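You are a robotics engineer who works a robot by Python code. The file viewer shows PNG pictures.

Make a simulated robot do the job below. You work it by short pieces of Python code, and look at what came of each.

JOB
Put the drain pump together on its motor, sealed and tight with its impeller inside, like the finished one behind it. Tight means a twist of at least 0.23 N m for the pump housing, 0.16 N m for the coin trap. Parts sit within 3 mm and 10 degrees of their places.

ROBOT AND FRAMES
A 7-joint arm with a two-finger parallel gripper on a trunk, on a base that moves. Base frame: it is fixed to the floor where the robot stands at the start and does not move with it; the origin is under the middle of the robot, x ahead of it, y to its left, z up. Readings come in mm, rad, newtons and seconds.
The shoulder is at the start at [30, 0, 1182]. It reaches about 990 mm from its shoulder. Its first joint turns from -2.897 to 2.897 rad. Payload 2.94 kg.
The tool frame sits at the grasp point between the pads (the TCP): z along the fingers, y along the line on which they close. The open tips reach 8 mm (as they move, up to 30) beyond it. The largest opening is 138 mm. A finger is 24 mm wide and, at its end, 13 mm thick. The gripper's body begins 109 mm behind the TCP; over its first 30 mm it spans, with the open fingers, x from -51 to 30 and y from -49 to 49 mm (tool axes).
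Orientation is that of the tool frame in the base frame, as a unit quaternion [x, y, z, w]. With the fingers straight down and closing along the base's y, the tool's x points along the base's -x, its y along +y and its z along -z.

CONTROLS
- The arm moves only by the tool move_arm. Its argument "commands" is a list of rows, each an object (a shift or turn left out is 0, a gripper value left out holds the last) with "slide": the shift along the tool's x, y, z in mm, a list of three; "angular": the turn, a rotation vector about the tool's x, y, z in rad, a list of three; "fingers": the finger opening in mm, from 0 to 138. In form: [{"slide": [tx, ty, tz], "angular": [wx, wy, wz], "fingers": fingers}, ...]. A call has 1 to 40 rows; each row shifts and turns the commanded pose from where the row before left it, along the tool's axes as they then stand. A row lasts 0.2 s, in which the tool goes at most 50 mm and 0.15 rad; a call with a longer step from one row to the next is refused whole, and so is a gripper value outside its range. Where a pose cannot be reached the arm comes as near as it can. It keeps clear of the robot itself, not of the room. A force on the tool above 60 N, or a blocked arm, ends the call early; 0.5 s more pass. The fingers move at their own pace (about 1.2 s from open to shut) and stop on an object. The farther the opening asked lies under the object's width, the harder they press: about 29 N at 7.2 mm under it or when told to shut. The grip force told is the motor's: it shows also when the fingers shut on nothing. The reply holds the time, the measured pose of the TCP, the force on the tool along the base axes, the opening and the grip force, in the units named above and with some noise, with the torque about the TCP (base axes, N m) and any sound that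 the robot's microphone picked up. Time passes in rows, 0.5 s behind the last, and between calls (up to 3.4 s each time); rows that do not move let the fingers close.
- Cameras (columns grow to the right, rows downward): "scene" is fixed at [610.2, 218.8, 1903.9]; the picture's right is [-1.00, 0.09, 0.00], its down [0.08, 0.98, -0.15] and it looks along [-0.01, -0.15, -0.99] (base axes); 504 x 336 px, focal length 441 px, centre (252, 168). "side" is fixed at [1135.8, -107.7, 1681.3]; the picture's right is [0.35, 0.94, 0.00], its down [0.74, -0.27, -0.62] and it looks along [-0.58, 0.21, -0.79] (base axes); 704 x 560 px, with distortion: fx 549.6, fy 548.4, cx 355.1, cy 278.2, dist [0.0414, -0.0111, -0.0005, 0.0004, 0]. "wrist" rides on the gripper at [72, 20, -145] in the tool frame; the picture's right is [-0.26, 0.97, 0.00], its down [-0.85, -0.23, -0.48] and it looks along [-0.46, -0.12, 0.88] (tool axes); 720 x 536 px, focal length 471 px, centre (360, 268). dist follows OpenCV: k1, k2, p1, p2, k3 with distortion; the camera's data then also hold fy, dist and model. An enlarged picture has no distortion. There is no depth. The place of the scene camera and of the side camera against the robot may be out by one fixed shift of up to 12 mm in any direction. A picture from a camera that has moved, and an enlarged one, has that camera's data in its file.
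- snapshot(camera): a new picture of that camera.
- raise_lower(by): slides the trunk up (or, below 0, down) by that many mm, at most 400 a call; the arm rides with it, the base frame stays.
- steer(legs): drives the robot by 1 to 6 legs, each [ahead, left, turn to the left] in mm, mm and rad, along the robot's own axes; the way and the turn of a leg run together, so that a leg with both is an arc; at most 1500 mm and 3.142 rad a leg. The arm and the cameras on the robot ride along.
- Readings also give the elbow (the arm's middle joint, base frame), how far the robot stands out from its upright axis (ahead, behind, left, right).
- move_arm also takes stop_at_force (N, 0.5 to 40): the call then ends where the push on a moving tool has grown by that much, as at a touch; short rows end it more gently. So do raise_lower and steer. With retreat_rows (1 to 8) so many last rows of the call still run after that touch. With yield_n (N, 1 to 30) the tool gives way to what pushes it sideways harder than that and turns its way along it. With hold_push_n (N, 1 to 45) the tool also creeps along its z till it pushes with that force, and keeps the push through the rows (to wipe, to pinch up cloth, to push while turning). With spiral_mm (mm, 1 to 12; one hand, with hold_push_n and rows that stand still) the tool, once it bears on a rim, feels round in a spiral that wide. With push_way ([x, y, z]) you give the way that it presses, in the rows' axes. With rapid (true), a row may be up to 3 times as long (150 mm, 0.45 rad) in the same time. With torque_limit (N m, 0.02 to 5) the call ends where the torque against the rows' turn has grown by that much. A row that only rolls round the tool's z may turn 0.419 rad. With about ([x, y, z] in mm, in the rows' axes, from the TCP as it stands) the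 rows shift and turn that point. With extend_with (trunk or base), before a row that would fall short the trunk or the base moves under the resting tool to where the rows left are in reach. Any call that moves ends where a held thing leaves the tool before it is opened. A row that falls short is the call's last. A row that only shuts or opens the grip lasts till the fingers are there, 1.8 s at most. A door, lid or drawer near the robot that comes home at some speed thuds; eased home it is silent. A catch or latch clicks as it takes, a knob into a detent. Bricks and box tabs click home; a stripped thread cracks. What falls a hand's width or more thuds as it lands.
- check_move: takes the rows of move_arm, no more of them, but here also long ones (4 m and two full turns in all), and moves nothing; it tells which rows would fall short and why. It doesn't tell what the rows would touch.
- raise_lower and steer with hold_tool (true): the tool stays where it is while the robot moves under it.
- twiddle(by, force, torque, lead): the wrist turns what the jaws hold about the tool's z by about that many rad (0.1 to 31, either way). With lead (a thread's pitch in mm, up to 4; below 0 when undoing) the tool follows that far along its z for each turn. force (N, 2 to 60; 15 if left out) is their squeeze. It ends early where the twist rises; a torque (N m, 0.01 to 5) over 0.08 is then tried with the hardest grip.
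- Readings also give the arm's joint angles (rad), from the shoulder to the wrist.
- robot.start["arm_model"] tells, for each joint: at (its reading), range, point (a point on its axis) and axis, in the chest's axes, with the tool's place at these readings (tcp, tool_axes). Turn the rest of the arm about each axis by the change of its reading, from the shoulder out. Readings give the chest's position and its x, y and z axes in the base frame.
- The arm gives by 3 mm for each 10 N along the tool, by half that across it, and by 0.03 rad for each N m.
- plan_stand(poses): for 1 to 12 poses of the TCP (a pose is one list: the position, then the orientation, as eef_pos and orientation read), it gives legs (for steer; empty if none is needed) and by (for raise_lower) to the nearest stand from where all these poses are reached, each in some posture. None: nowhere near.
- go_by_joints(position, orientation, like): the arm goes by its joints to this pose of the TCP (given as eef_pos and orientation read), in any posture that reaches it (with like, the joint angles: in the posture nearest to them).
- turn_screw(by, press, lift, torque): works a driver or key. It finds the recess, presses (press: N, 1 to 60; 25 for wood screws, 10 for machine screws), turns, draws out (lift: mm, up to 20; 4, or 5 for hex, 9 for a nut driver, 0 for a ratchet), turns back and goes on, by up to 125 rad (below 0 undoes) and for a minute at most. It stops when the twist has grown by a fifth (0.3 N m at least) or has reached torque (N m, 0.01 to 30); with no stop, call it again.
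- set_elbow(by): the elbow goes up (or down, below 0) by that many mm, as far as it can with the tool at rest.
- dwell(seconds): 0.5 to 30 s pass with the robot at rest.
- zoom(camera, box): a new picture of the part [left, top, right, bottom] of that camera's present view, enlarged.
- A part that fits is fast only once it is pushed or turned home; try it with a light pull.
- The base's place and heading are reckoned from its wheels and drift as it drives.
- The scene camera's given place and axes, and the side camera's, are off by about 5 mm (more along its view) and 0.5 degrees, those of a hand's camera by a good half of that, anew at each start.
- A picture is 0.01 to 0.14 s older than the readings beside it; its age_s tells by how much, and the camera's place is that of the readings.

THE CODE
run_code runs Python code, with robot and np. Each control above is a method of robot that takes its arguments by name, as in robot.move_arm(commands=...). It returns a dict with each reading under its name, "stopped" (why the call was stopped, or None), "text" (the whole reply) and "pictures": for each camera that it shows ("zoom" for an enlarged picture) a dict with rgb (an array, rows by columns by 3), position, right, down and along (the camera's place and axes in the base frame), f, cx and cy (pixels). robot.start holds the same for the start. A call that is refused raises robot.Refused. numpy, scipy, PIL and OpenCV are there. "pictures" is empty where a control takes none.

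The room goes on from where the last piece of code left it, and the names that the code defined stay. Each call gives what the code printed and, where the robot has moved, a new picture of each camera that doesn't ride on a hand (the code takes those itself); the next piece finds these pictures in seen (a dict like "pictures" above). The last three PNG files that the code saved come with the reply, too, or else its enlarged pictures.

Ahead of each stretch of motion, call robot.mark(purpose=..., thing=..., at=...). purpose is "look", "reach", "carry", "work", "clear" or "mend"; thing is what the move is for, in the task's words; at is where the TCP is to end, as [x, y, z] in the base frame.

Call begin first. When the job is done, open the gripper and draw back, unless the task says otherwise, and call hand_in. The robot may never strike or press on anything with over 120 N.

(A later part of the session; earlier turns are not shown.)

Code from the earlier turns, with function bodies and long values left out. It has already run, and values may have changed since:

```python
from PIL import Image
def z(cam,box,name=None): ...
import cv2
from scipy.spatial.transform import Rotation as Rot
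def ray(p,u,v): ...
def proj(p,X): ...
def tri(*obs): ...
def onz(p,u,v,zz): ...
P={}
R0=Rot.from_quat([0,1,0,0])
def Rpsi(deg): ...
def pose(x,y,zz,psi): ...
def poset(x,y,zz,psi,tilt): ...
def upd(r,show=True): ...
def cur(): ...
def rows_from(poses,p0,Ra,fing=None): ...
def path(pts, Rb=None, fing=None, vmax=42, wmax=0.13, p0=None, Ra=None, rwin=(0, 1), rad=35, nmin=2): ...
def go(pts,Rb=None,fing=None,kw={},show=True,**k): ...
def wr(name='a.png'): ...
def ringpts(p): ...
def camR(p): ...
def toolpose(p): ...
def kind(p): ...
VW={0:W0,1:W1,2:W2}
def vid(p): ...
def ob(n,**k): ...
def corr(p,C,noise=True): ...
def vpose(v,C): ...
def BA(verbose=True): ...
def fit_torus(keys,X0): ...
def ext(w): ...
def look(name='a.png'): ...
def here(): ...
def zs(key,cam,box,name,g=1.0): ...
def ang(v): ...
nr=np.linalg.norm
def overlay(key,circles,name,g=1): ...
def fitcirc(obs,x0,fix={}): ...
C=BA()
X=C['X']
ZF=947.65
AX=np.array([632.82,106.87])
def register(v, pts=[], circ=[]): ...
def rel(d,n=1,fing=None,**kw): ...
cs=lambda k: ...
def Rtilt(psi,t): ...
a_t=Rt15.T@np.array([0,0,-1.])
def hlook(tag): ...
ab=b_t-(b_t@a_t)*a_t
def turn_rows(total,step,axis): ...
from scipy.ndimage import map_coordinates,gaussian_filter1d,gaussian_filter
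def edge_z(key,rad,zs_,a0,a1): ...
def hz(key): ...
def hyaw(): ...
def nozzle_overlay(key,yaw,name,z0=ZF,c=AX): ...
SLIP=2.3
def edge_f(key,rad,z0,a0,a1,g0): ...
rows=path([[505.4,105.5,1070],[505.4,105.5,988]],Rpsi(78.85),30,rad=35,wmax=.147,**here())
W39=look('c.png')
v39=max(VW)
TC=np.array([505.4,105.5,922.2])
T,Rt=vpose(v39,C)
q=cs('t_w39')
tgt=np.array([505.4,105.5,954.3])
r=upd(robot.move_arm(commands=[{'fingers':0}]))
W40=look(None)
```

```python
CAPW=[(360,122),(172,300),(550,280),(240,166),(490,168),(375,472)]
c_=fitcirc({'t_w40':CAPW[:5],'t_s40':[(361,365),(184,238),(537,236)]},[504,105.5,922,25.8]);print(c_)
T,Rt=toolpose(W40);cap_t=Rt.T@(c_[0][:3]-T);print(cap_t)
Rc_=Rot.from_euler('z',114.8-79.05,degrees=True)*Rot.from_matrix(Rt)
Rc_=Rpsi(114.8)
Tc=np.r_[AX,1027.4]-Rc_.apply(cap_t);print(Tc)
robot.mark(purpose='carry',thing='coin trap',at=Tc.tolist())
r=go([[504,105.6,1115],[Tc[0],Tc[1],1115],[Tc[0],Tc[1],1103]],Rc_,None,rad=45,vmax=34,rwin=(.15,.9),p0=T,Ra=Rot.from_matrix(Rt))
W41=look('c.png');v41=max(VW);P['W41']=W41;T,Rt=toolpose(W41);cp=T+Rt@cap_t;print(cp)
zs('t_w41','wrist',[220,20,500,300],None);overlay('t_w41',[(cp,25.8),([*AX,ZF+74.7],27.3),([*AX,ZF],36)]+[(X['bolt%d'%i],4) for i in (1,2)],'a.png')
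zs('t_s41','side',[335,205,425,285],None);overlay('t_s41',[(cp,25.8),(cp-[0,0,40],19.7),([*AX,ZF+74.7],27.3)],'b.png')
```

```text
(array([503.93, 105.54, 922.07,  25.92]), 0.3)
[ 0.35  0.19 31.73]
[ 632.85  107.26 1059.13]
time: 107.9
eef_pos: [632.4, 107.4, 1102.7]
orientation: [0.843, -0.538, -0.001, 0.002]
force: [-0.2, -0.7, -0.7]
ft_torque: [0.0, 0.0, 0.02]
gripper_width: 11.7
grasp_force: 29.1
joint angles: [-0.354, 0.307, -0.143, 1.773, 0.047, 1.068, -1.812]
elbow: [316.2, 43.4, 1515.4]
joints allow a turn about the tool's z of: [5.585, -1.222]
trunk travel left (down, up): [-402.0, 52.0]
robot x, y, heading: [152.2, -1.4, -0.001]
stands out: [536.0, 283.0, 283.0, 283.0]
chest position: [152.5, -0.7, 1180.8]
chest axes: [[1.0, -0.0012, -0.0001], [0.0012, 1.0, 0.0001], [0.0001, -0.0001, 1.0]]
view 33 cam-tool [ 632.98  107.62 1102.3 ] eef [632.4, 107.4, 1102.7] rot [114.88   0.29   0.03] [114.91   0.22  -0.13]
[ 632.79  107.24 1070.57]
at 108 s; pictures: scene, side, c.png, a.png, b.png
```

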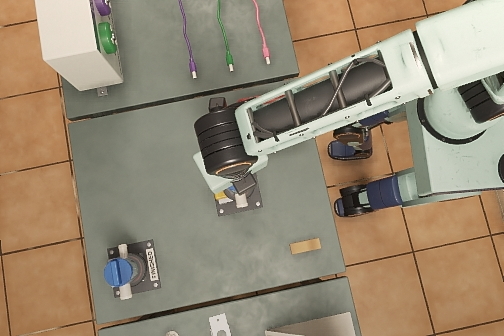

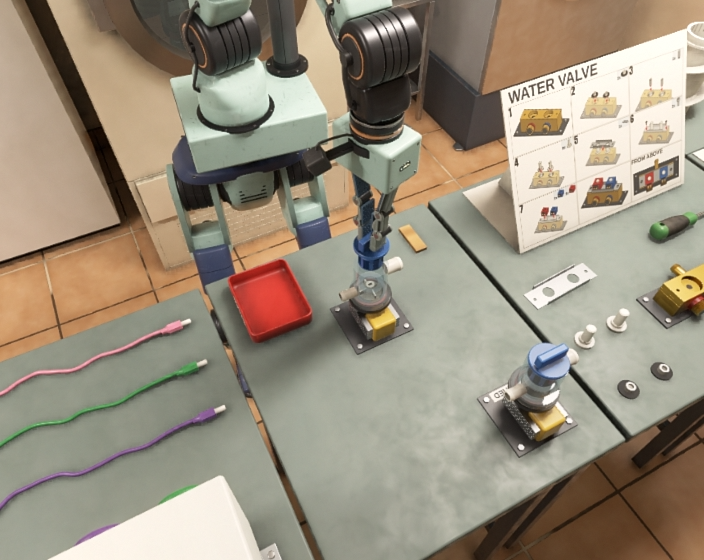

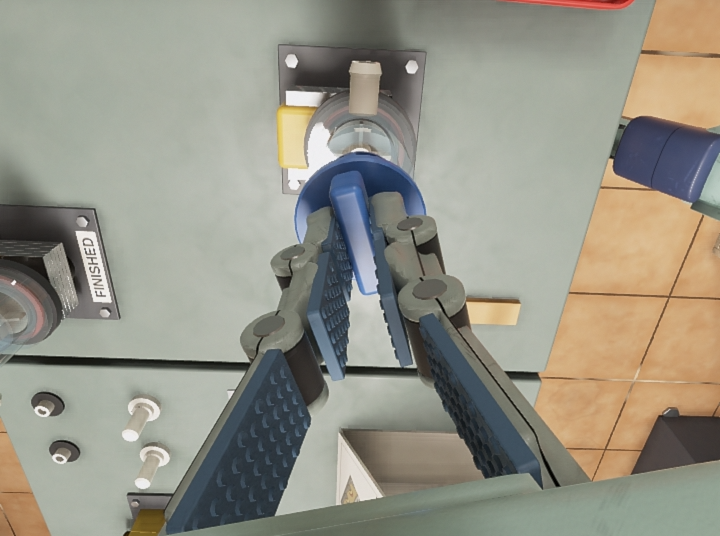

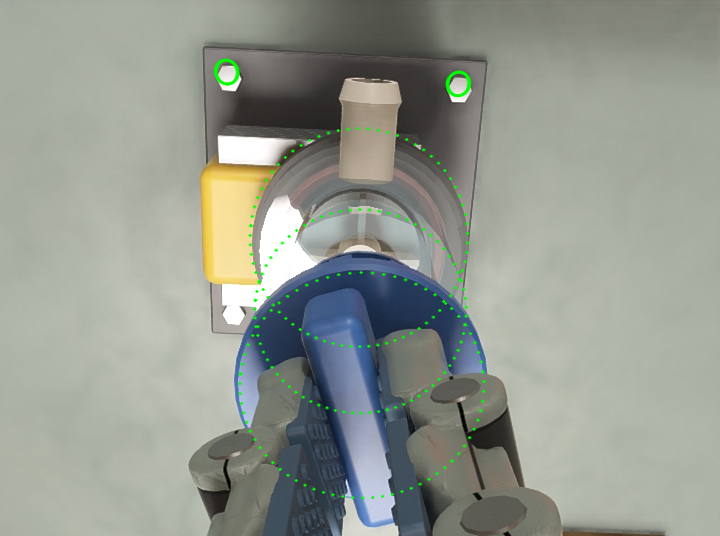

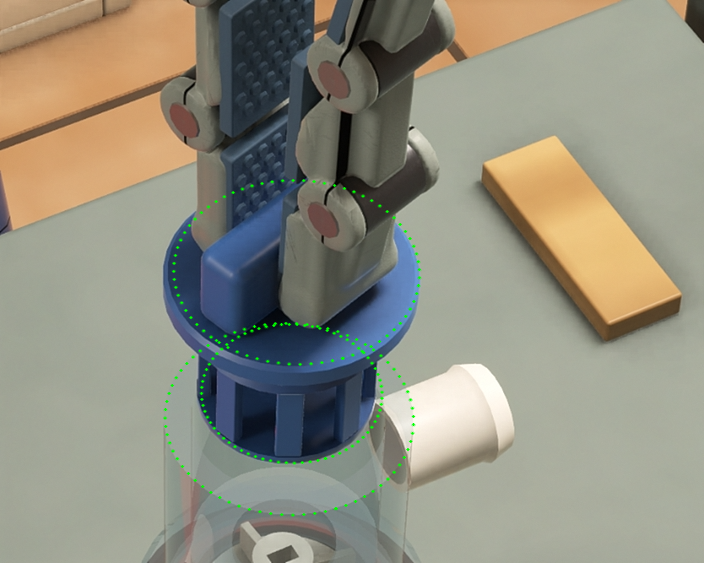

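```python
register(v41,[('t_w41',X['bolt2'],229,79),('t_w41',X['bolt1'],459.5,90.5),('t_w41',X['bolt3'],234,315)],[])
zs('tc_w41','wrist',[240,120,480,300],None)
c_=fitcirc({'tc_w41':CAPW[:5],'t_s41':[(292,365),(169,272),(414,274)]},[633,107,1070,25.8]);print(c_)
d=np.clip(AX-c_[0][:2],-1.5,1.5);print(d)
r=upd(robot.move_arm(commands=rel([d[0],d[1],-5],2)+rel([0,0,-6],2)+rel([0,0,-20],4)+rel([0,0,-14],7),stop_at_force=5))
def psi(): return (cur()[1]*R0.inv()).as_euler('ZYX',degrees=True)
print(psi())
W42=look(None);zs('t_s42','side',[340,225,420,305],None);overlay('t_s42',[([*AX,ZF+74.7+5+3.3],25.8)],'a.png');zs('t_w42','wrist',[220,20,500,300],'b.png')
```

```text
reg 33 [ 0.88 -1.64  0.18] [-0.13 -0.07 -0.1 ] rms 0.83 TCP [ 633.86  105.98 1102.48]
(array([ 633.94,  105.17, 1072.13,   25.8 ]), 0.33)
[-1.12  1.5 ]
time: 111.1
eef_pos: [631.9, 107.6, 1064.8]
orientation: [0.843, -0.538, 0.0, 0.001]
force: [0.5, -0.6, -0.2]
ft_torque: [0.03, -0.04, 0.02]
gripper_width: 11.7
grasp_force: 28.8
joint angles: [-0.346, 0.351, -0.133, 1.827, 0.054, 0.969, -1.815]
elbow: [330.0, 44.4, 1508.0]
joints allow a turn about the tool's z of: [5.585, -1.396]
trunk travel left (down, up): [-402.0, 52.0]
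robot x, y, heading: [152.2, -1.4, -0.001]
stands out: [535.0, 283.0, 283.0, 283.0]
chest position: [152.4, -0.7, 1180.8]
chest axes: [[1.0, -0.0012, 0.0], [0.0012, 1.0, 0.0001], [0.0, -0.0001, 1.0]]
stopped in row 14: the force on the tool changed by as much as was asked; the commanded pose now lies on the row's line, as far along as the tool got
[114.91   0.06   0.1 ]
view 34 cam-tool [ 631.24  107.69 1064.23] eef [631.9, 107.6, 1064.8] rot [114.73   0.34   0.04] [114.91   0.06  -0.1 ]
at 111 s; pictures: scene, side, a.png, b.png
```

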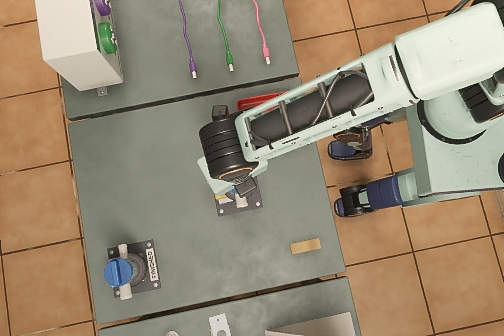

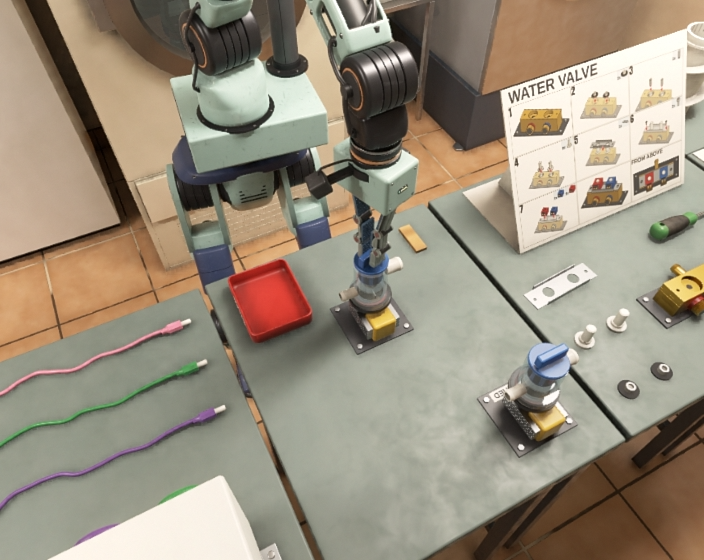

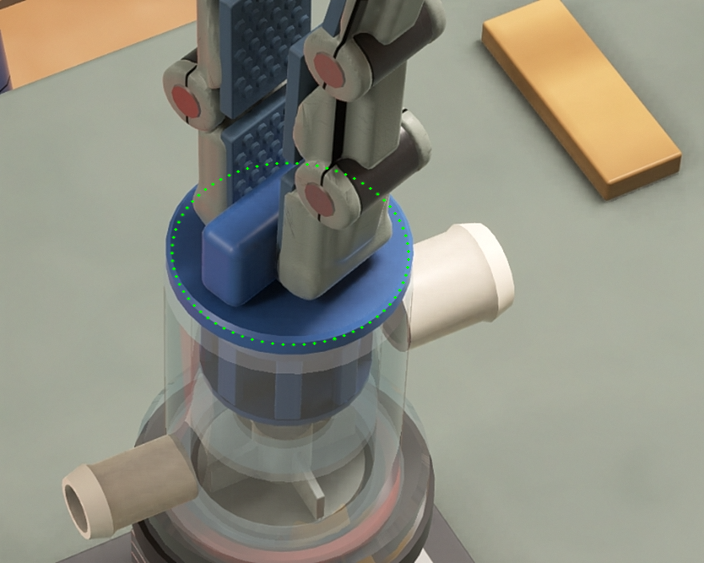

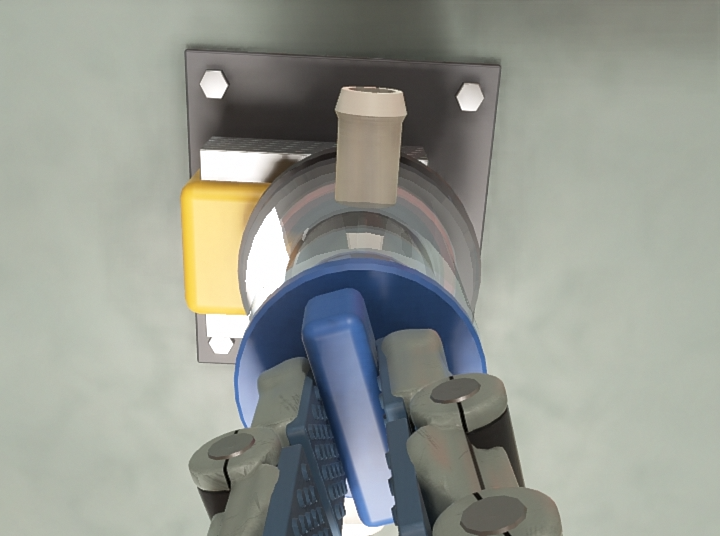

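```python
def prof(key,rad,zz,a0,a1,c=AX):
    q=cs(key);im=gaussian_filter(P[key]['rgb'].astype(float),(.7,.7,0));a=np.radians(np.linspace(a0,a1,60));pr=[]
    for h_ in zz:
        uv=proj(q,np.c_[c[0]+rad*np.cos(a),c[1]+rad*np.sin(a),0*a+h_]);pr.append([map_coordinates(im[...,k],[uv[:,1]-.5,uv[:,0]-.5],order=1).mean() for k in range(3)])
    g=nr(gaussian_filter1d(np.array(pr),4,axis=0,order=1),axis=1)
    from scipy.signal import find_peaks
    pk,_=find_peaks(g,height=g.max()*.08,prominence=g.max()*.05);return [(round(float(zz[i]),2),round(float(g[i]),2)) for i in pk]
zs('g_s42','side',[347,243,399,285],'a.png');ZZ=np.arange(1018,1038,.02);print(prof('g_s42',27,ZZ,-40,-8))
zs('g_f','side',[520,338,576,383],'b.png');print(prof('g_f',27,ZZ,-70,-40,c=[875.3,266.7]))
print(prof('t_side',27,np.arange(912,927,.02),-35,-3,c=[505.4,105.5]))
```

```text
[(1022.02, 1.94), (1028.7, 2.49), (1032.78, 1.25), (1035.04, 1.28)]
[(1022.88, 2.44), (1023.64, 2.45), (1027.68, 2.66), (1030.2, 3.5)]
[(914.0, 0.55), (917.04, 0.84), (921.12, 3.48), (923.38, 0.98)]
at 111 s; pictures: a.png, b.png
```

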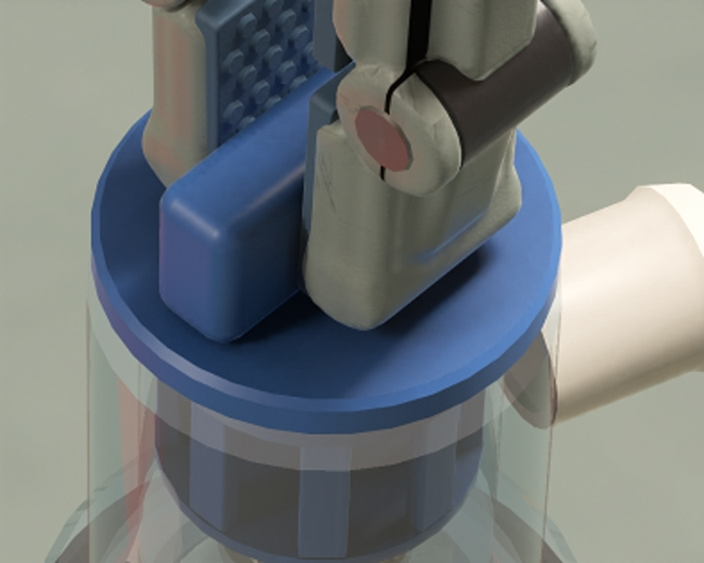

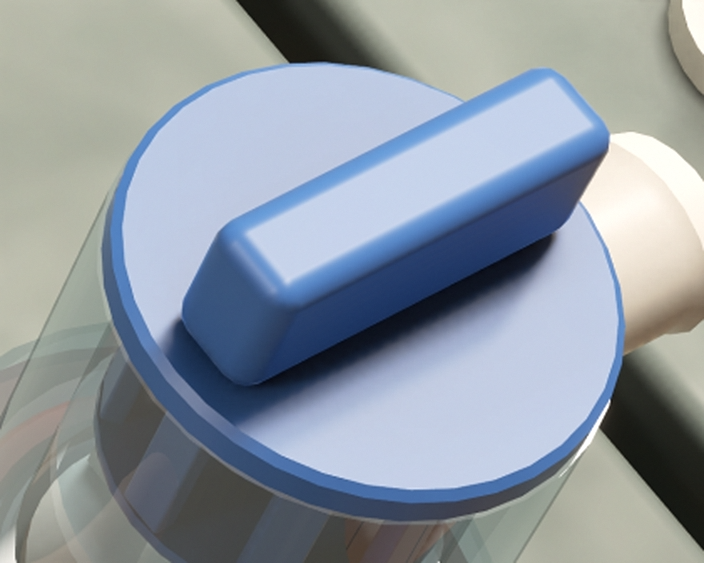

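```python
ZA=np.array([0,0,1.])
robot.mark(purpose='work',thing='coin trap',at=Tc.tolist())
PS0=psi()[0]
rows=turn_rows(.08,.08,ZA)+turn_rows(np.radians(90)-.08,.22,ZA)
r=upd(robot.move_arm(commands=rows,hold_push_n=4,torque_limit=0.13));print(psi())
zs('g_s43','side',[347,243,399,285],'a.png');print(prof('g_s43',27,ZZ,-40,-8))
```

```text
time: 113.1
eef_pos: [633.3, 106.2, 1063.4]
orientation: [-0.218, 0.976, 0.0, 0.001]
force: [2.4, -3.1, 1.6]
ft_torque: [-0.01, 0.04, 0.05]
gripper_width: 11.7
grasp_force: 28.4
joint angles: [-0.55, 0.37, -0.384, 1.833, 0.164, 0.97, -0.344]
elbow: [326.7, 70.7, 1506.3]
joints allow a turn about the tool's z of: [4.014, -2.967]
trunk travel left (down, up): [-402.0, 52.0]
robot x, y, heading: [152.2, -1.4, -0.001]
stands out: [532.0, 283.0, 283.0, 283.0]
chest position: [152.6, -1.0, 1180.8]
chest axes: [[1.0, -0.0013, -0.0002], [0.0013, 1.0, 0.0004], [0.0002, -0.0004, 1.0]]
[25.18 -0.11 -0.02]
[(1022.1, 2.03), (1028.04, 2.39), (1032.12, 2.86), (1037.54, 0.31)]
at 113 s; pictures: scene, side, a.png
```

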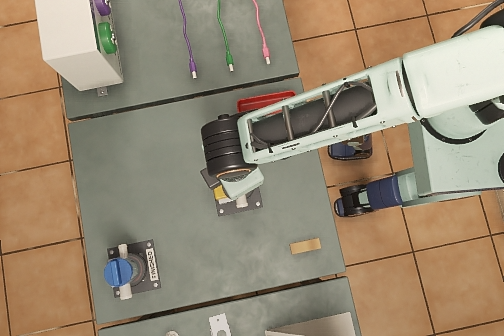

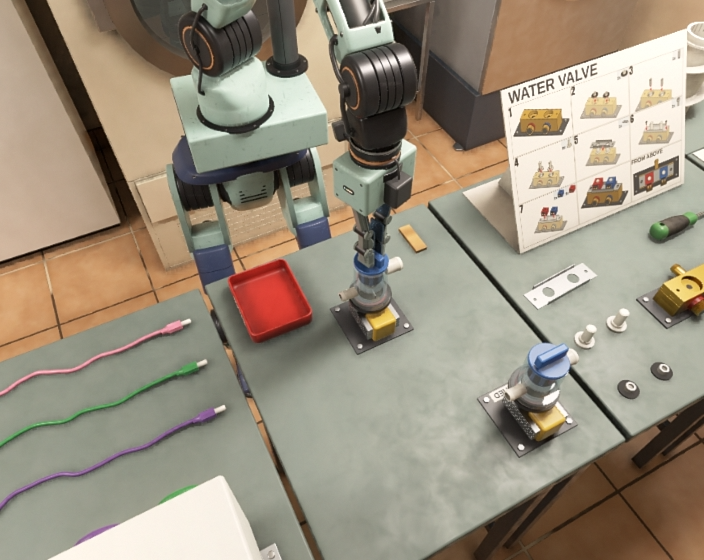

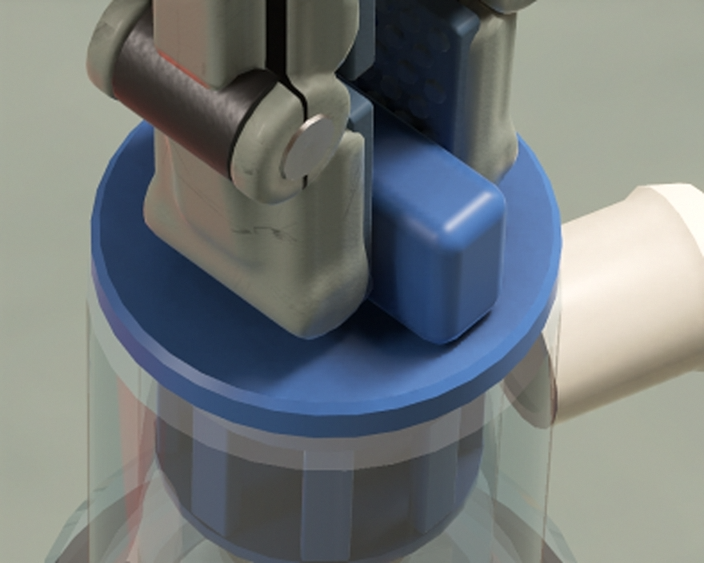

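```python
zs('k_s','side',[350,285,396,322],'a.png');zs('k_f','side',[508,378,560,420],'b.png')
FC=np.array([875.5,266.8])
for key,c,z0 in (('k_s',AX,ZF),('k_f',FC,948.4)):
    q=cs(key);a0=ang(q['position'][:2]-c);print(key,a0,P[key]['f'])
    for a,b in ((-22.5,0),(0,22.5),(-45,-22.5),(-11.25,11.25)):
        am=np.radians(a0+(a+b)/2);p_=np.r_[c+34.3*np.array([np.cos(am),np.sin(am)]),z0];v=q['position']-p_;k=v[2]/(v[0]*np.cos(am)+v[1]*np.sin(am))
        print(a,b,'k %.3f'%k,[(round(h_-z0,2),g_) for h_,g_ in prof(key,34.5,z0+np.arange(-13,14,.02),a0+a,a0+b,c=c)])
```

```text
k_s -23.30789022150011 8343.2
-22.5 0 k 1.470 [(-10.52, 0.61), (-2.36, 1.99), (-0.08, 0.18), (2.28, 0.22), (7.78, 0.17), (8.76, 1.12), (10.46, 0.29), (13.62, 1.48)]
0 22.5 k 1.470 [(-10.5, 0.66), (-2.36, 3.06), (-0.04, 0.32), (8.82, 0.62), (13.6, 1.52)]
-45 -22.5 k 1.756 [(-12.82, 0.12), (-10.78, 0.53), (-3.0, 0.34), (-0.12, 1.08), (2.64, 0.45), (8.74, 0.55), (13.84, 0.38)]
-11.25 11.25 k 1.440 [(-10.42, 0.69), (-2.32, 2.9), (7.74, 0.27), (8.78, 0.82), (10.38, 0.3), (13.5, 1.83)]
k_f -55.78623049629008 7371.9
-22.5 0 k 1.781 [(-10.96, 0.79), (-2.84, 0.79), (0.0, 2.31), (2.68, 0.56), (9.04, 0.66), (10.2, 0.32)]
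0 22.5 k 1.781 [(-11.3, 0.6), (-2.92, 0.46), (-0.1, 2.01), (2.62, 0.5), (8.96, 0.86), (10.12, 0.29), (12.42, 0.17)]
-45 -22.5 k 2.133 [(-11.8, 0.92), (-2.02, 0.13), (1.78, 0.25), (2.72, 0.09)]
-11.25 11.25 k 1.744 [(-10.96, 0.77), (-2.84, 0.61), (-0.04, 2.51), (2.66, 0.71), (9.02, 0.81), (10.08, 0.44), (12.26, 0.21)]
at 113 s; pictures: a.png, b.png
```

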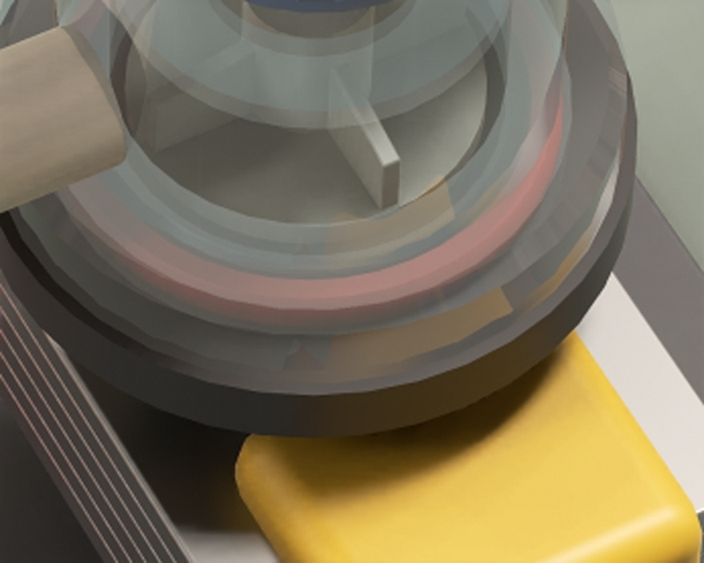

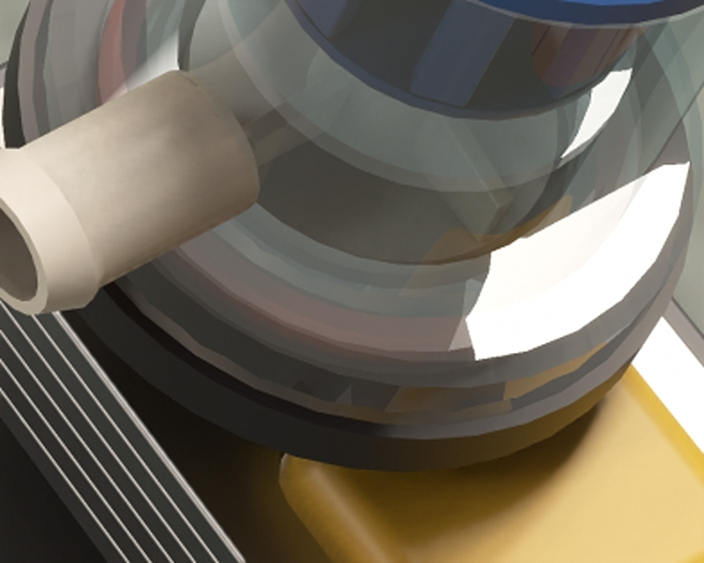

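```python
robot.mark(purpose='mend',thing='coin trap',at=[Tc[0],Tc[1],1099])
tot=np.radians(125.0-24.9)
rows=turn_rows(-.12,.12,ZA)+turn_rows(-tot+.12,.3,ZA)
for i,row in enumerate(rows): row['slide']=[0,0,-(1.2*nr(row['angular'])/tot+(.4 if i<2 else 0))]
r=upd(robot.move_arm(commands=rows+[{'slide':[0,0,-d_]} for d_ in (3,5,5,5,5,5,5)],stop_at_force=10));print(psi())
W44=look(None);v44=max(VW);T,Rt=toolpose(W44);cp=T+Rt@cap_t;print(cp)
zs('t_w44','wrist',[220,20,500,300],None);overlay('t_w44',[(cp,25.8),([*AX,ZF+74.7],27.3),([*AX,ZF],36)]+[(X['bolt%d'%i],4) for i in (1,2,3)],'a.png')
zs('t_s44','side',[335,205,425,285],None);overlay('t_s44',[([*AX,cp[2]],25.8),([*AX,cp[2]-40],19.7),([*AX,ZF+74.7],27.3)],'b.png')
zs('hb_s44','side',[340,235,420,315],None);nozzle_overlay('hb_s44',96.6,'c.png')
```

```text
time: 116.3
eef_pos: [631.3, 108.5, 1097.0]
orientation: [0.886, -0.463, 0.0, 0.0]
force: [-0.3, -0.1, -1.1]
ft_torque: [-0.03, -0.02, 0.0]
gripper_width: 11.7
grasp_force: 28.9
joint angles: [-0.258, 0.304, -0.023, 1.787, 0.007, 1.049, -1.95]
elbow: [319.2, 37.6, 1516.5]
joints allow a turn about the tool's z of: [5.76, -1.047]
trunk travel left (down, up): [-402.0, 52.0]
robot x, y, heading: [152.2, -1.4, -0.001]
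stands out: [534.0, 283.0, 283.0, 283.0]
chest position: [152.5, -0.6, 1180.8]
chest axes: [[1.0, -0.0012, 0.0], [0.0012, 1.0, 0.0], [0.0, 0.0, 1.0]]
[124.82   0.     0.  ]
view 35 cam-tool [ 633.38  108.82 1097.89] eef [631.3, 108.5, 1097.0] rot [124.96  -0.03   0.09] [124.82   0.    -0.  ]
[ 633.44  108.48 1066.16]
at 116 s; pictures: scene, side, a.png, b.png, c.png
```

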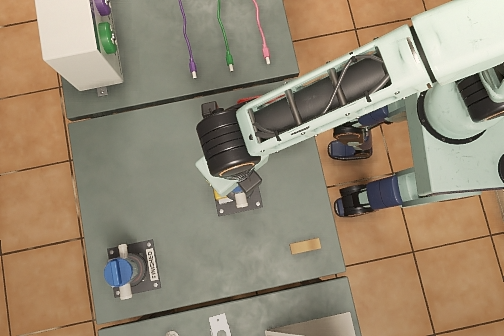

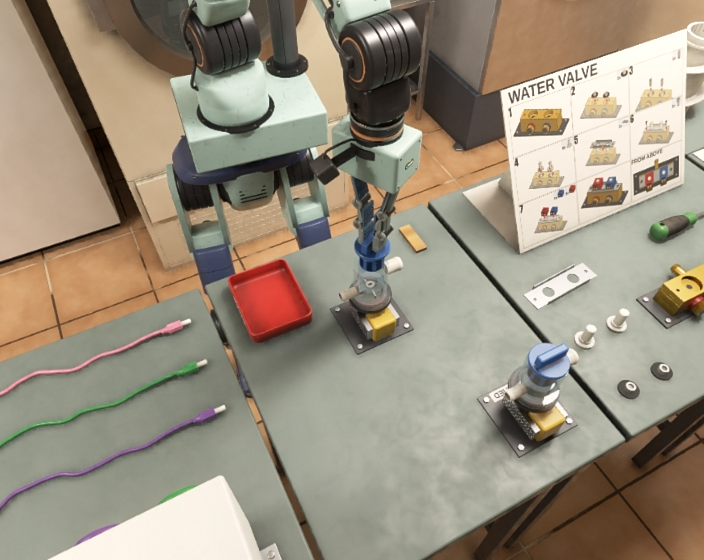

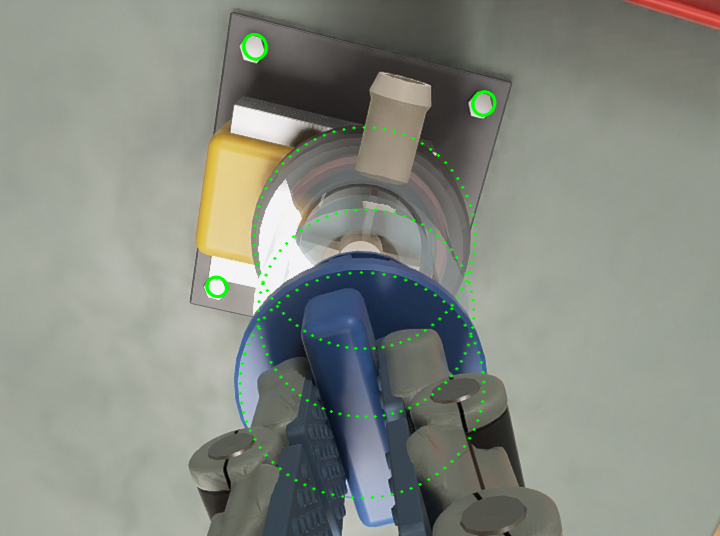

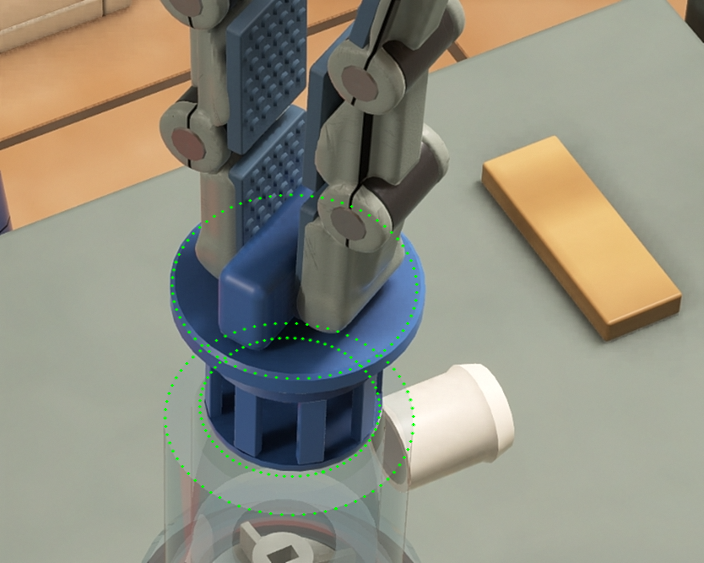

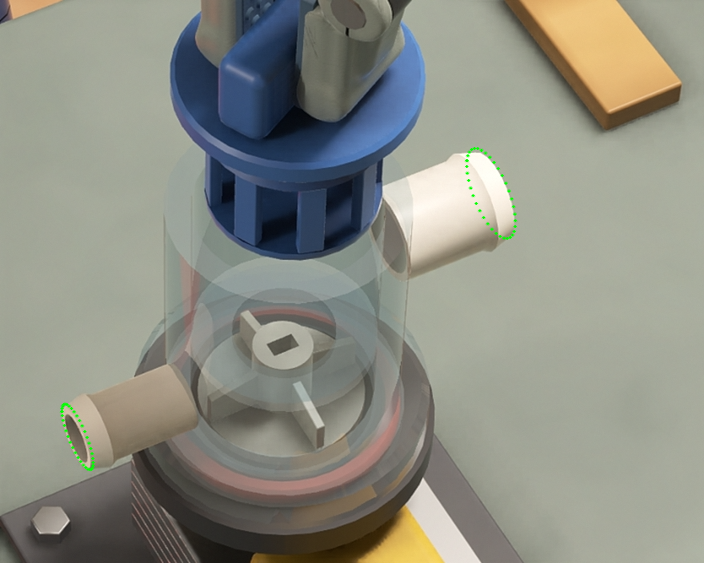

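```python
robot.mark(purpose='carry',thing='coin trap',at=[Tc[0],Tc[1],1065])
r=upd(robot.move_arm(commands=rel([0,-.6,-3])+rel([0,0,-25],5)+rel([0,0,-10],5),stop_at_force=5),False)
PS0=psi()[0];print(PS0,r['stopped'],r['eef_pos'],r['force'])
zs('g_s45','side',[347,243,399,285],None);pk=prof('g_s45',27,ZZ,-40,-8);print(pk)
def stroke(deg,step=.33,lead=0):
    t=np.radians(deg);s=np.sign(t);rows=turn_rows(s*.14,.14,ZA)+turn_rows(t-s*.28,step,ZA)+turn_rows(s*.14,.14,ZA)
    if lead:
        for row in rows: row['slide']=[0,0,lead*row['angular'][2]/2/np.pi]
    return rows
if r['stopped'] and abs(r['eef_pos'][2]-1064.5)<2.5:
    robot.mark(purpose='work',thing='coin trap',at=Tc.tolist())
    rows=stroke(270);print(robot.check_move(commands=rows)['text'])
    r=upd(robot.move_arm(commands=rows,hold_push_n=4,torque_limit=0.15));print(psi())
    zs('g_s46','side',[347,243,399,285],'a.png');print(prof('g_s46',27,ZZ,-40,-8))
```

```text
124.81926092829409 stopped in row 11: the force on the tool changed by as much as was asked; the commanded pose now lies on the row's line, as far along as the tool got [632.0, 105.8, 1064.9] [1.0, -0.4, 0.5]
[(1022.04, 1.94), (1028.72, 2.4), (1032.84, 1.41), (1035.06, 1.32)]
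every row is in reach
time: 122.7
eef_pos: [632.6, 105.8, 1063.5]
orientation: [0.954, 0.298, 0.0, 0.001]
force: [2.7, -1.2, 2.6]
ft_torque: [-0.01, 0.02, 0.01]
gripper_width: 11.7
grasp_force: 29.0
joint angles: [-0.944, 0.497, -0.906, 1.836, 0.452, 1.028, 2.391]
elbow: [315.2, 136.5, 1491.2]
joints allow a turn about the tool's z of: [1.047, -5.934]
trunk travel left (down, up): [-403.0, 51.0]
robot x, y, heading: [152.2, -1.4, -0.001]
stands out: [571.0, 283.0, 283.0, 283.0]
chest position: [152.5, -0.9, 1181.5]
chest axes: [[1.0, -0.0012, -0.0001], [0.0012, 1.0, 0.0003], [0.0001, -0.0003, 1.0]]
[-145.31   -0.03    0.11]
[(1022.1, 2.01), (1026.54, 2.31), (1030.6, 3.39), (1032.9, 0.54), (1037.44, 0.36)]
at 123 s; pictures: scene, side, a.png
```

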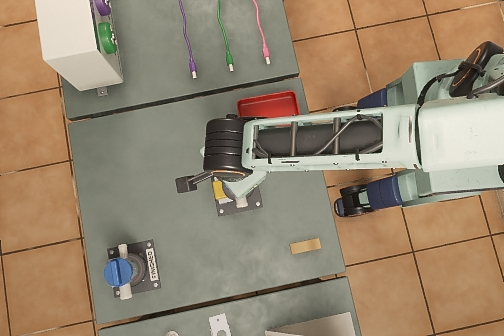

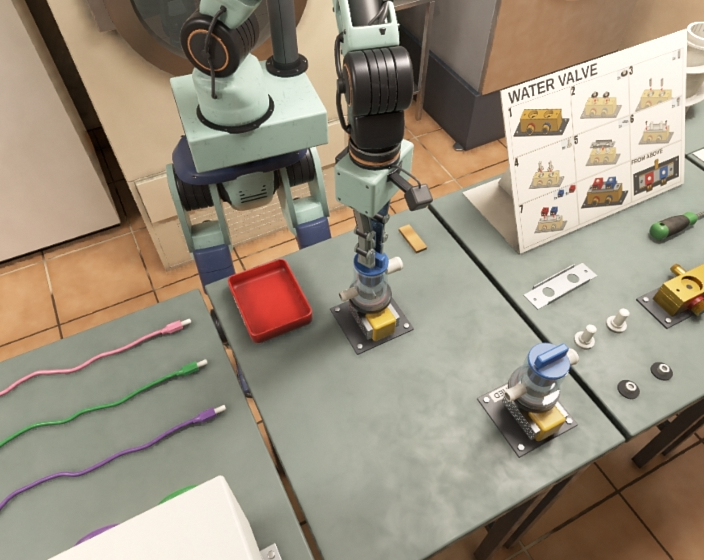

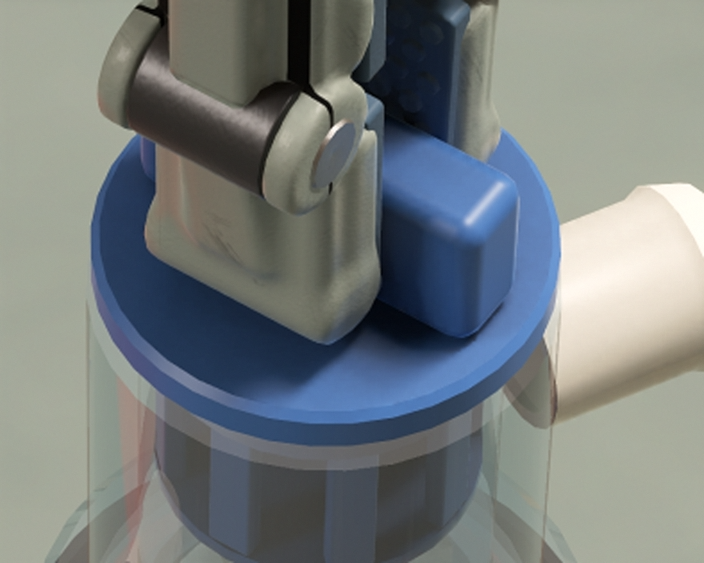

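```python
robot.mark(purpose='work',thing='coin trap',at=Tc.tolist())
r=upd(robot.move_arm(commands=[{'slide':[0,0,-1.8],'fingers':60},{'fingers':60}]+stroke(-270,.4)),False);print(psi(),r['eef_pos'],r['force'],r['gripper_width'],r['stopped'])
zs('t_w47','wrist',[220,110,500,320],'a.png');zs('g_s47','side',[340,230,410,290],'b.png')
```

```text
[125.23   0.05   0.1 ] [632.1, 106.3, 1064.0] [-0.5, -0.4, 0.3] 59.7 None
at 126 s; pictures: scene, side, a.png, b.png
```

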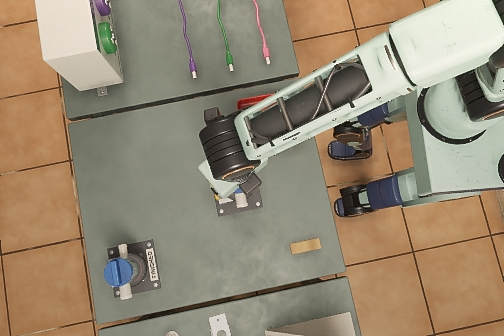

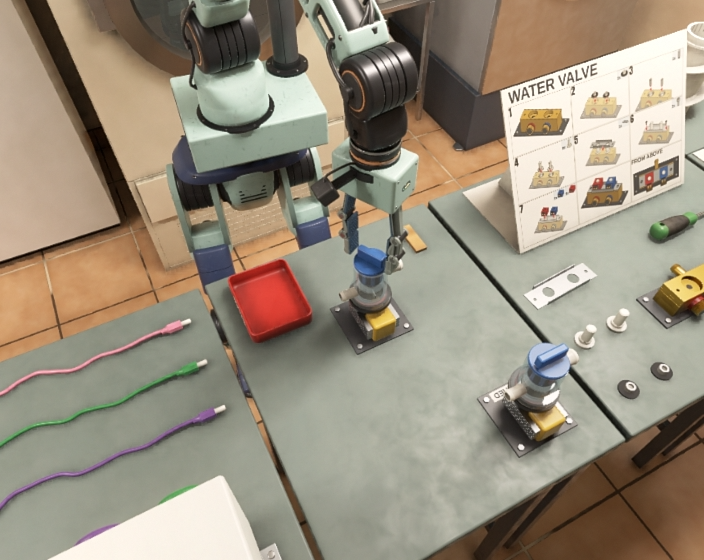

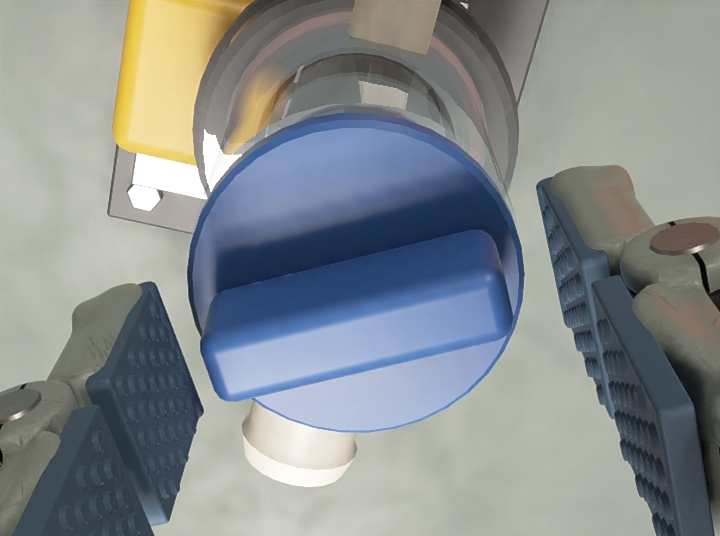

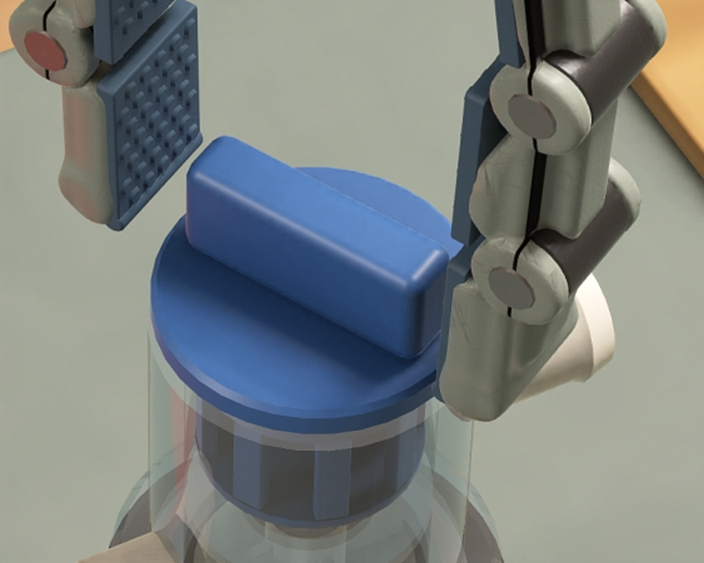

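```python
r=upd(robot.move_arm(commands=[{'slide':[0,-.5,0],'fingers':38},{'fingers':38}]),False);print(r['gripper_width'],r['grasp_force'],r['force'],r['ft_torque'])
r=upd(robot.move_arm(commands=stroke(270,lead=3),torque_limit=0.15),False);print(psi(),r['eef_pos'],r['force'],r['ft_torque'],r['gripper_width'],r['stopped'])
zs('g_s48','side',[347,243,399,285],None);print(prof('g_s48',27,ZZ,-40,-8))
if not r['stopped']:
    r=upd(robot.move_arm(commands=[{'fingers':60}]+stroke(-270,.4)),False);print(psi(),r['eef_pos'],r['force'],r['gripper_width'],r['stopped'])
zs('t_w49','wrist',[220,110,500,320],'a.png');zs('g_s49','side',[340,230,410,290],'b.png');print(prof('g_s49',27,ZZ,-40,-8))
```

```text
45.8 27.9 [0.5, 0.3, -0.7] [0.01, -0.02, -0.02]
[-145.2    0.     0. ] [631.8, 105.8, 1061.1] [-0.4, -1.6, 2.6] [0.0, 0.0, 0.06] 45.8 None
[(1022.02, 2.05), (1024.2, 2.67), (1028.3, 2.46), (1030.6, 1.31)]
[124.97  -0.15   0.21] [630.9, 107.5, 1060.5] [-0.4, 0.1, 0.0] 59.5 None
[(1022.1, 1.88), (1024.28, 1.96), (1028.34, 1.6), (1030.66, 0.61)]
at 135 s; pictures: scene, side, a.png, b.png
```

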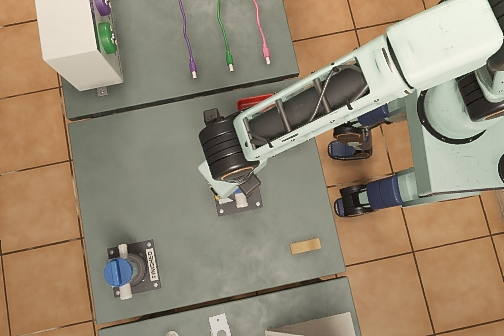

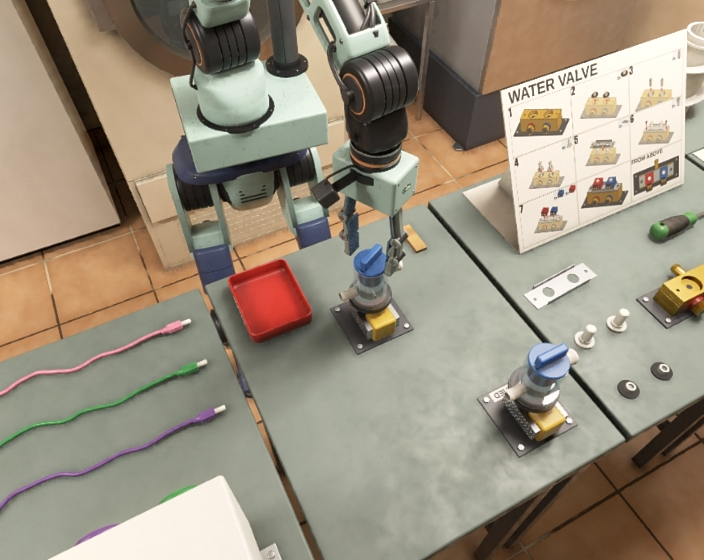

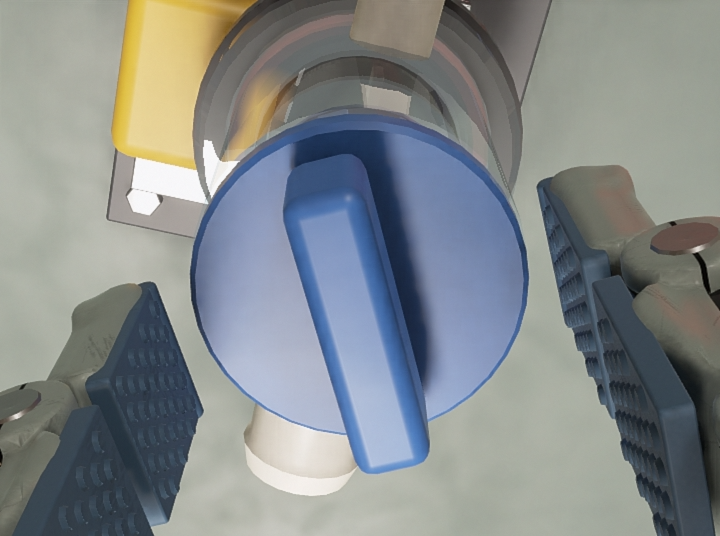

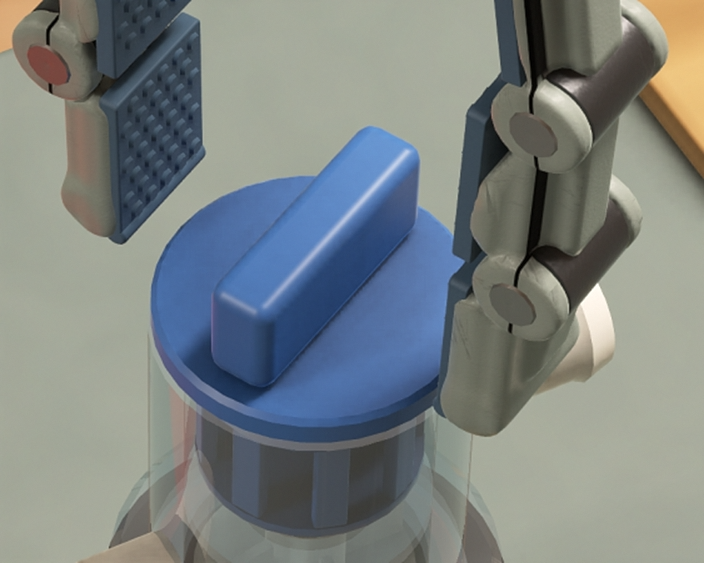

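```python
r=upd(robot.move_arm(commands=[{'fingers':7.5}]),False);print(r['gripper_width'],r['grasp_force'],r['force'],r['ft_torque'],psi())
PS1=psi()[0]
rows=stroke(174,lead=3)+turn_rows(np.radians(6),.055,ZA)
r=upd(robot.move_arm(commands=rows,torque_limit=0.15),False);print(psi(),r['eef_pos'],r['force'],r['ft_torque'],r['gripper_width'],r['stopped'])
if not r['stopped'] and r['ft_torque'][2]<.12:
    rows=turn_rows(np.radians(38),.028,ZA)
    for row in rows: row['slide']=[0,0,.32/len(rows)]
    r=upd(robot.move_arm(commands=rows,torque_limit=0.12));print(psi(),540+PS1-psi()[0])
zs('t_w50','wrist',[220,110,500,320],'a.png');zs('g_s50','side',[340,235,420,315],None);nozzle_overlay('g_s50',96.6,'b.png');print(prof('g_s50',27,ZZ,-40,-8))
```

```text
12.0 12.9 [0.3, -0.7, 0.6] [0.0, 0.02, 0.03] [124.97  -0.1    0.31]
[-43.79  -0.15  -0.06] [632.7, 106.2, 1059.7] [0.6, -2.1, 0.4] [0.02, -0.02, -0.24] 12.5 stopped in row 12: the torque grew by the amount asked; the commanded pose is now the measured one
[(1022.04, 1.33), (1022.86, 1.63), (1026.86, 0.85), (1029.16, 1.09), (1033.58, 0.23), (1034.72, 0.15), (1036.62, 0.14)]
at 139 s; pictures: scene, side, a.png, b.png
```

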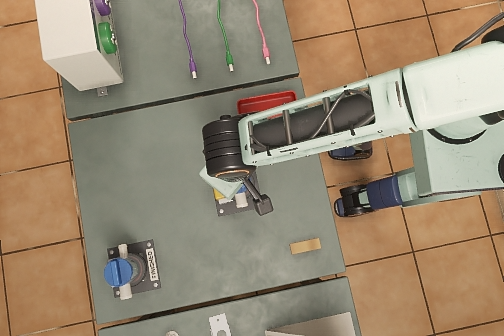

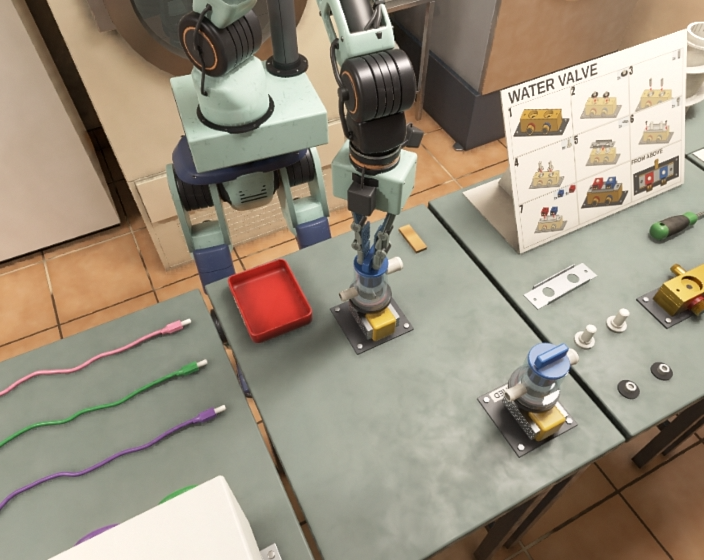

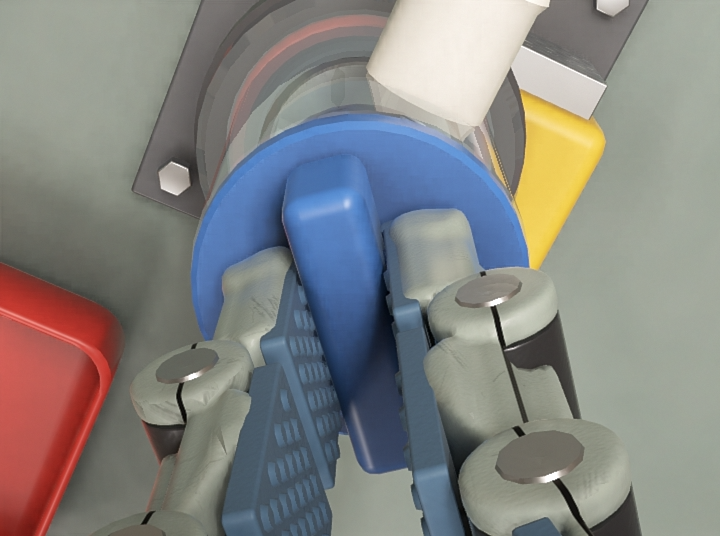

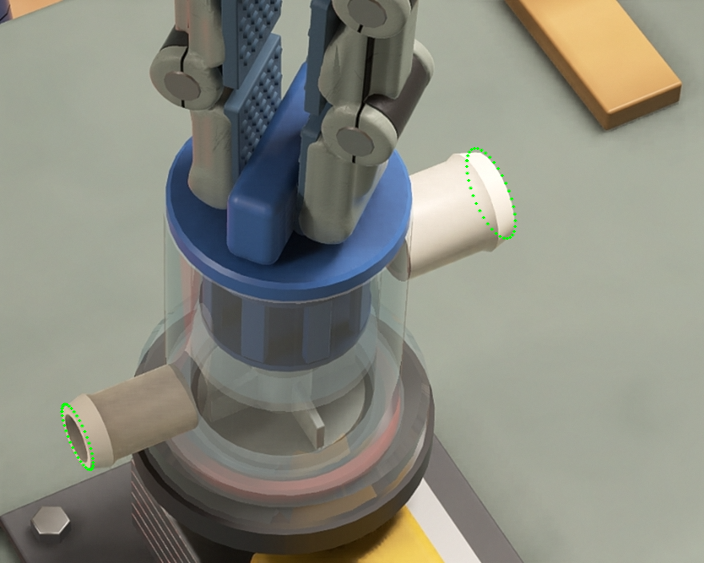

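```python
def bar_overlay(key,yaw,name,zt=1027.3):
    q=cs(key);im=P[key]['rgb'].copy();u=np.array([np.cos(np.radians(yaw)),np.sin(np.radians(yaw)),0]);w=np.cross([0,0,1],u)
    pts=[np.r_[AX,zt+.5]+a*u+b*w for a in np.linspace(-23,23,24) for b in (-6,6)]+[np.r_[AX,zt+.5]+a*u+b*w for b in np.linspace(-6,6,7) for a in (-23,23)]
    for uu,vv in proj(q,np.array(pts)): cv2.circle(im,(int(round((uu-.5)*16)),int(round((vv-.5)*16))),14,(0,255,0),-1,cv2.LINE_AA,4)
    Image.fromarray(im).save(name)
zs('g_s50b','side',[347,243,399,285],None);bar_overlay('g_s50b',-45,'a.png');print(prof('g_s50b',27,ZZ,-40,-8))
r=upd(robot.move_arm(commands=turn_rows(np.radians(4),.02,ZA)+[{}]));print(psi())
zs('g_s51','side',[347,243,399,285],None);bar_overlay('g_s51',-45,'b.png');print(prof('g_s51',27,ZZ,-40,-8));zs('t_w51','wrist',[220,110,500,320],'c.png')
```

```text
[(1020.3, 0.22), (1022.04, 1.95), (1022.78, 2.46), (1026.86, 1.3), (1029.12, 1.32), (1032.94, 0.25)]
time: 140.1
eef_pos: [632.6, 106.2, 1059.7]
orientation: [0.395, 0.918, 0.0, 0.001]
force: [0.1, -0.5, -0.4]
ft_torque: [0.0, -0.01, 0.22]
gripper_width: 12.5
grasp_force: 14.5
joint angles: [-0.649, 0.398, -0.51, 1.84, 0.23, 0.963, 0.852]
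elbow: [326.3, 86.1, 1503.8]
joints allow a turn about the tool's z of: [2.793, -4.189]
trunk travel left (down, up): [-402.0, 51.0]
robot x, y, heading: [152.2, -1.4, -0.001]
stands out: [534.0, 283.0, 283.0, 283.0]
chest position: [153.6, -0.8, 1182.9]
chest axes: [[1.0, -0.0012, 0.0], [0.0012, 1.0, 0.0], [0.0, 0.0, 1.0]]
[-46.56  -0.11   0.05]
[(1020.3, 0.26), (1022.04, 1.94), (1022.76, 2.43), (1026.84, 1.28), (1029.1, 1.35), (1033.94, 0.25)]
at 140 s; pictures: scene, side, a.png, b.png, c.png
```

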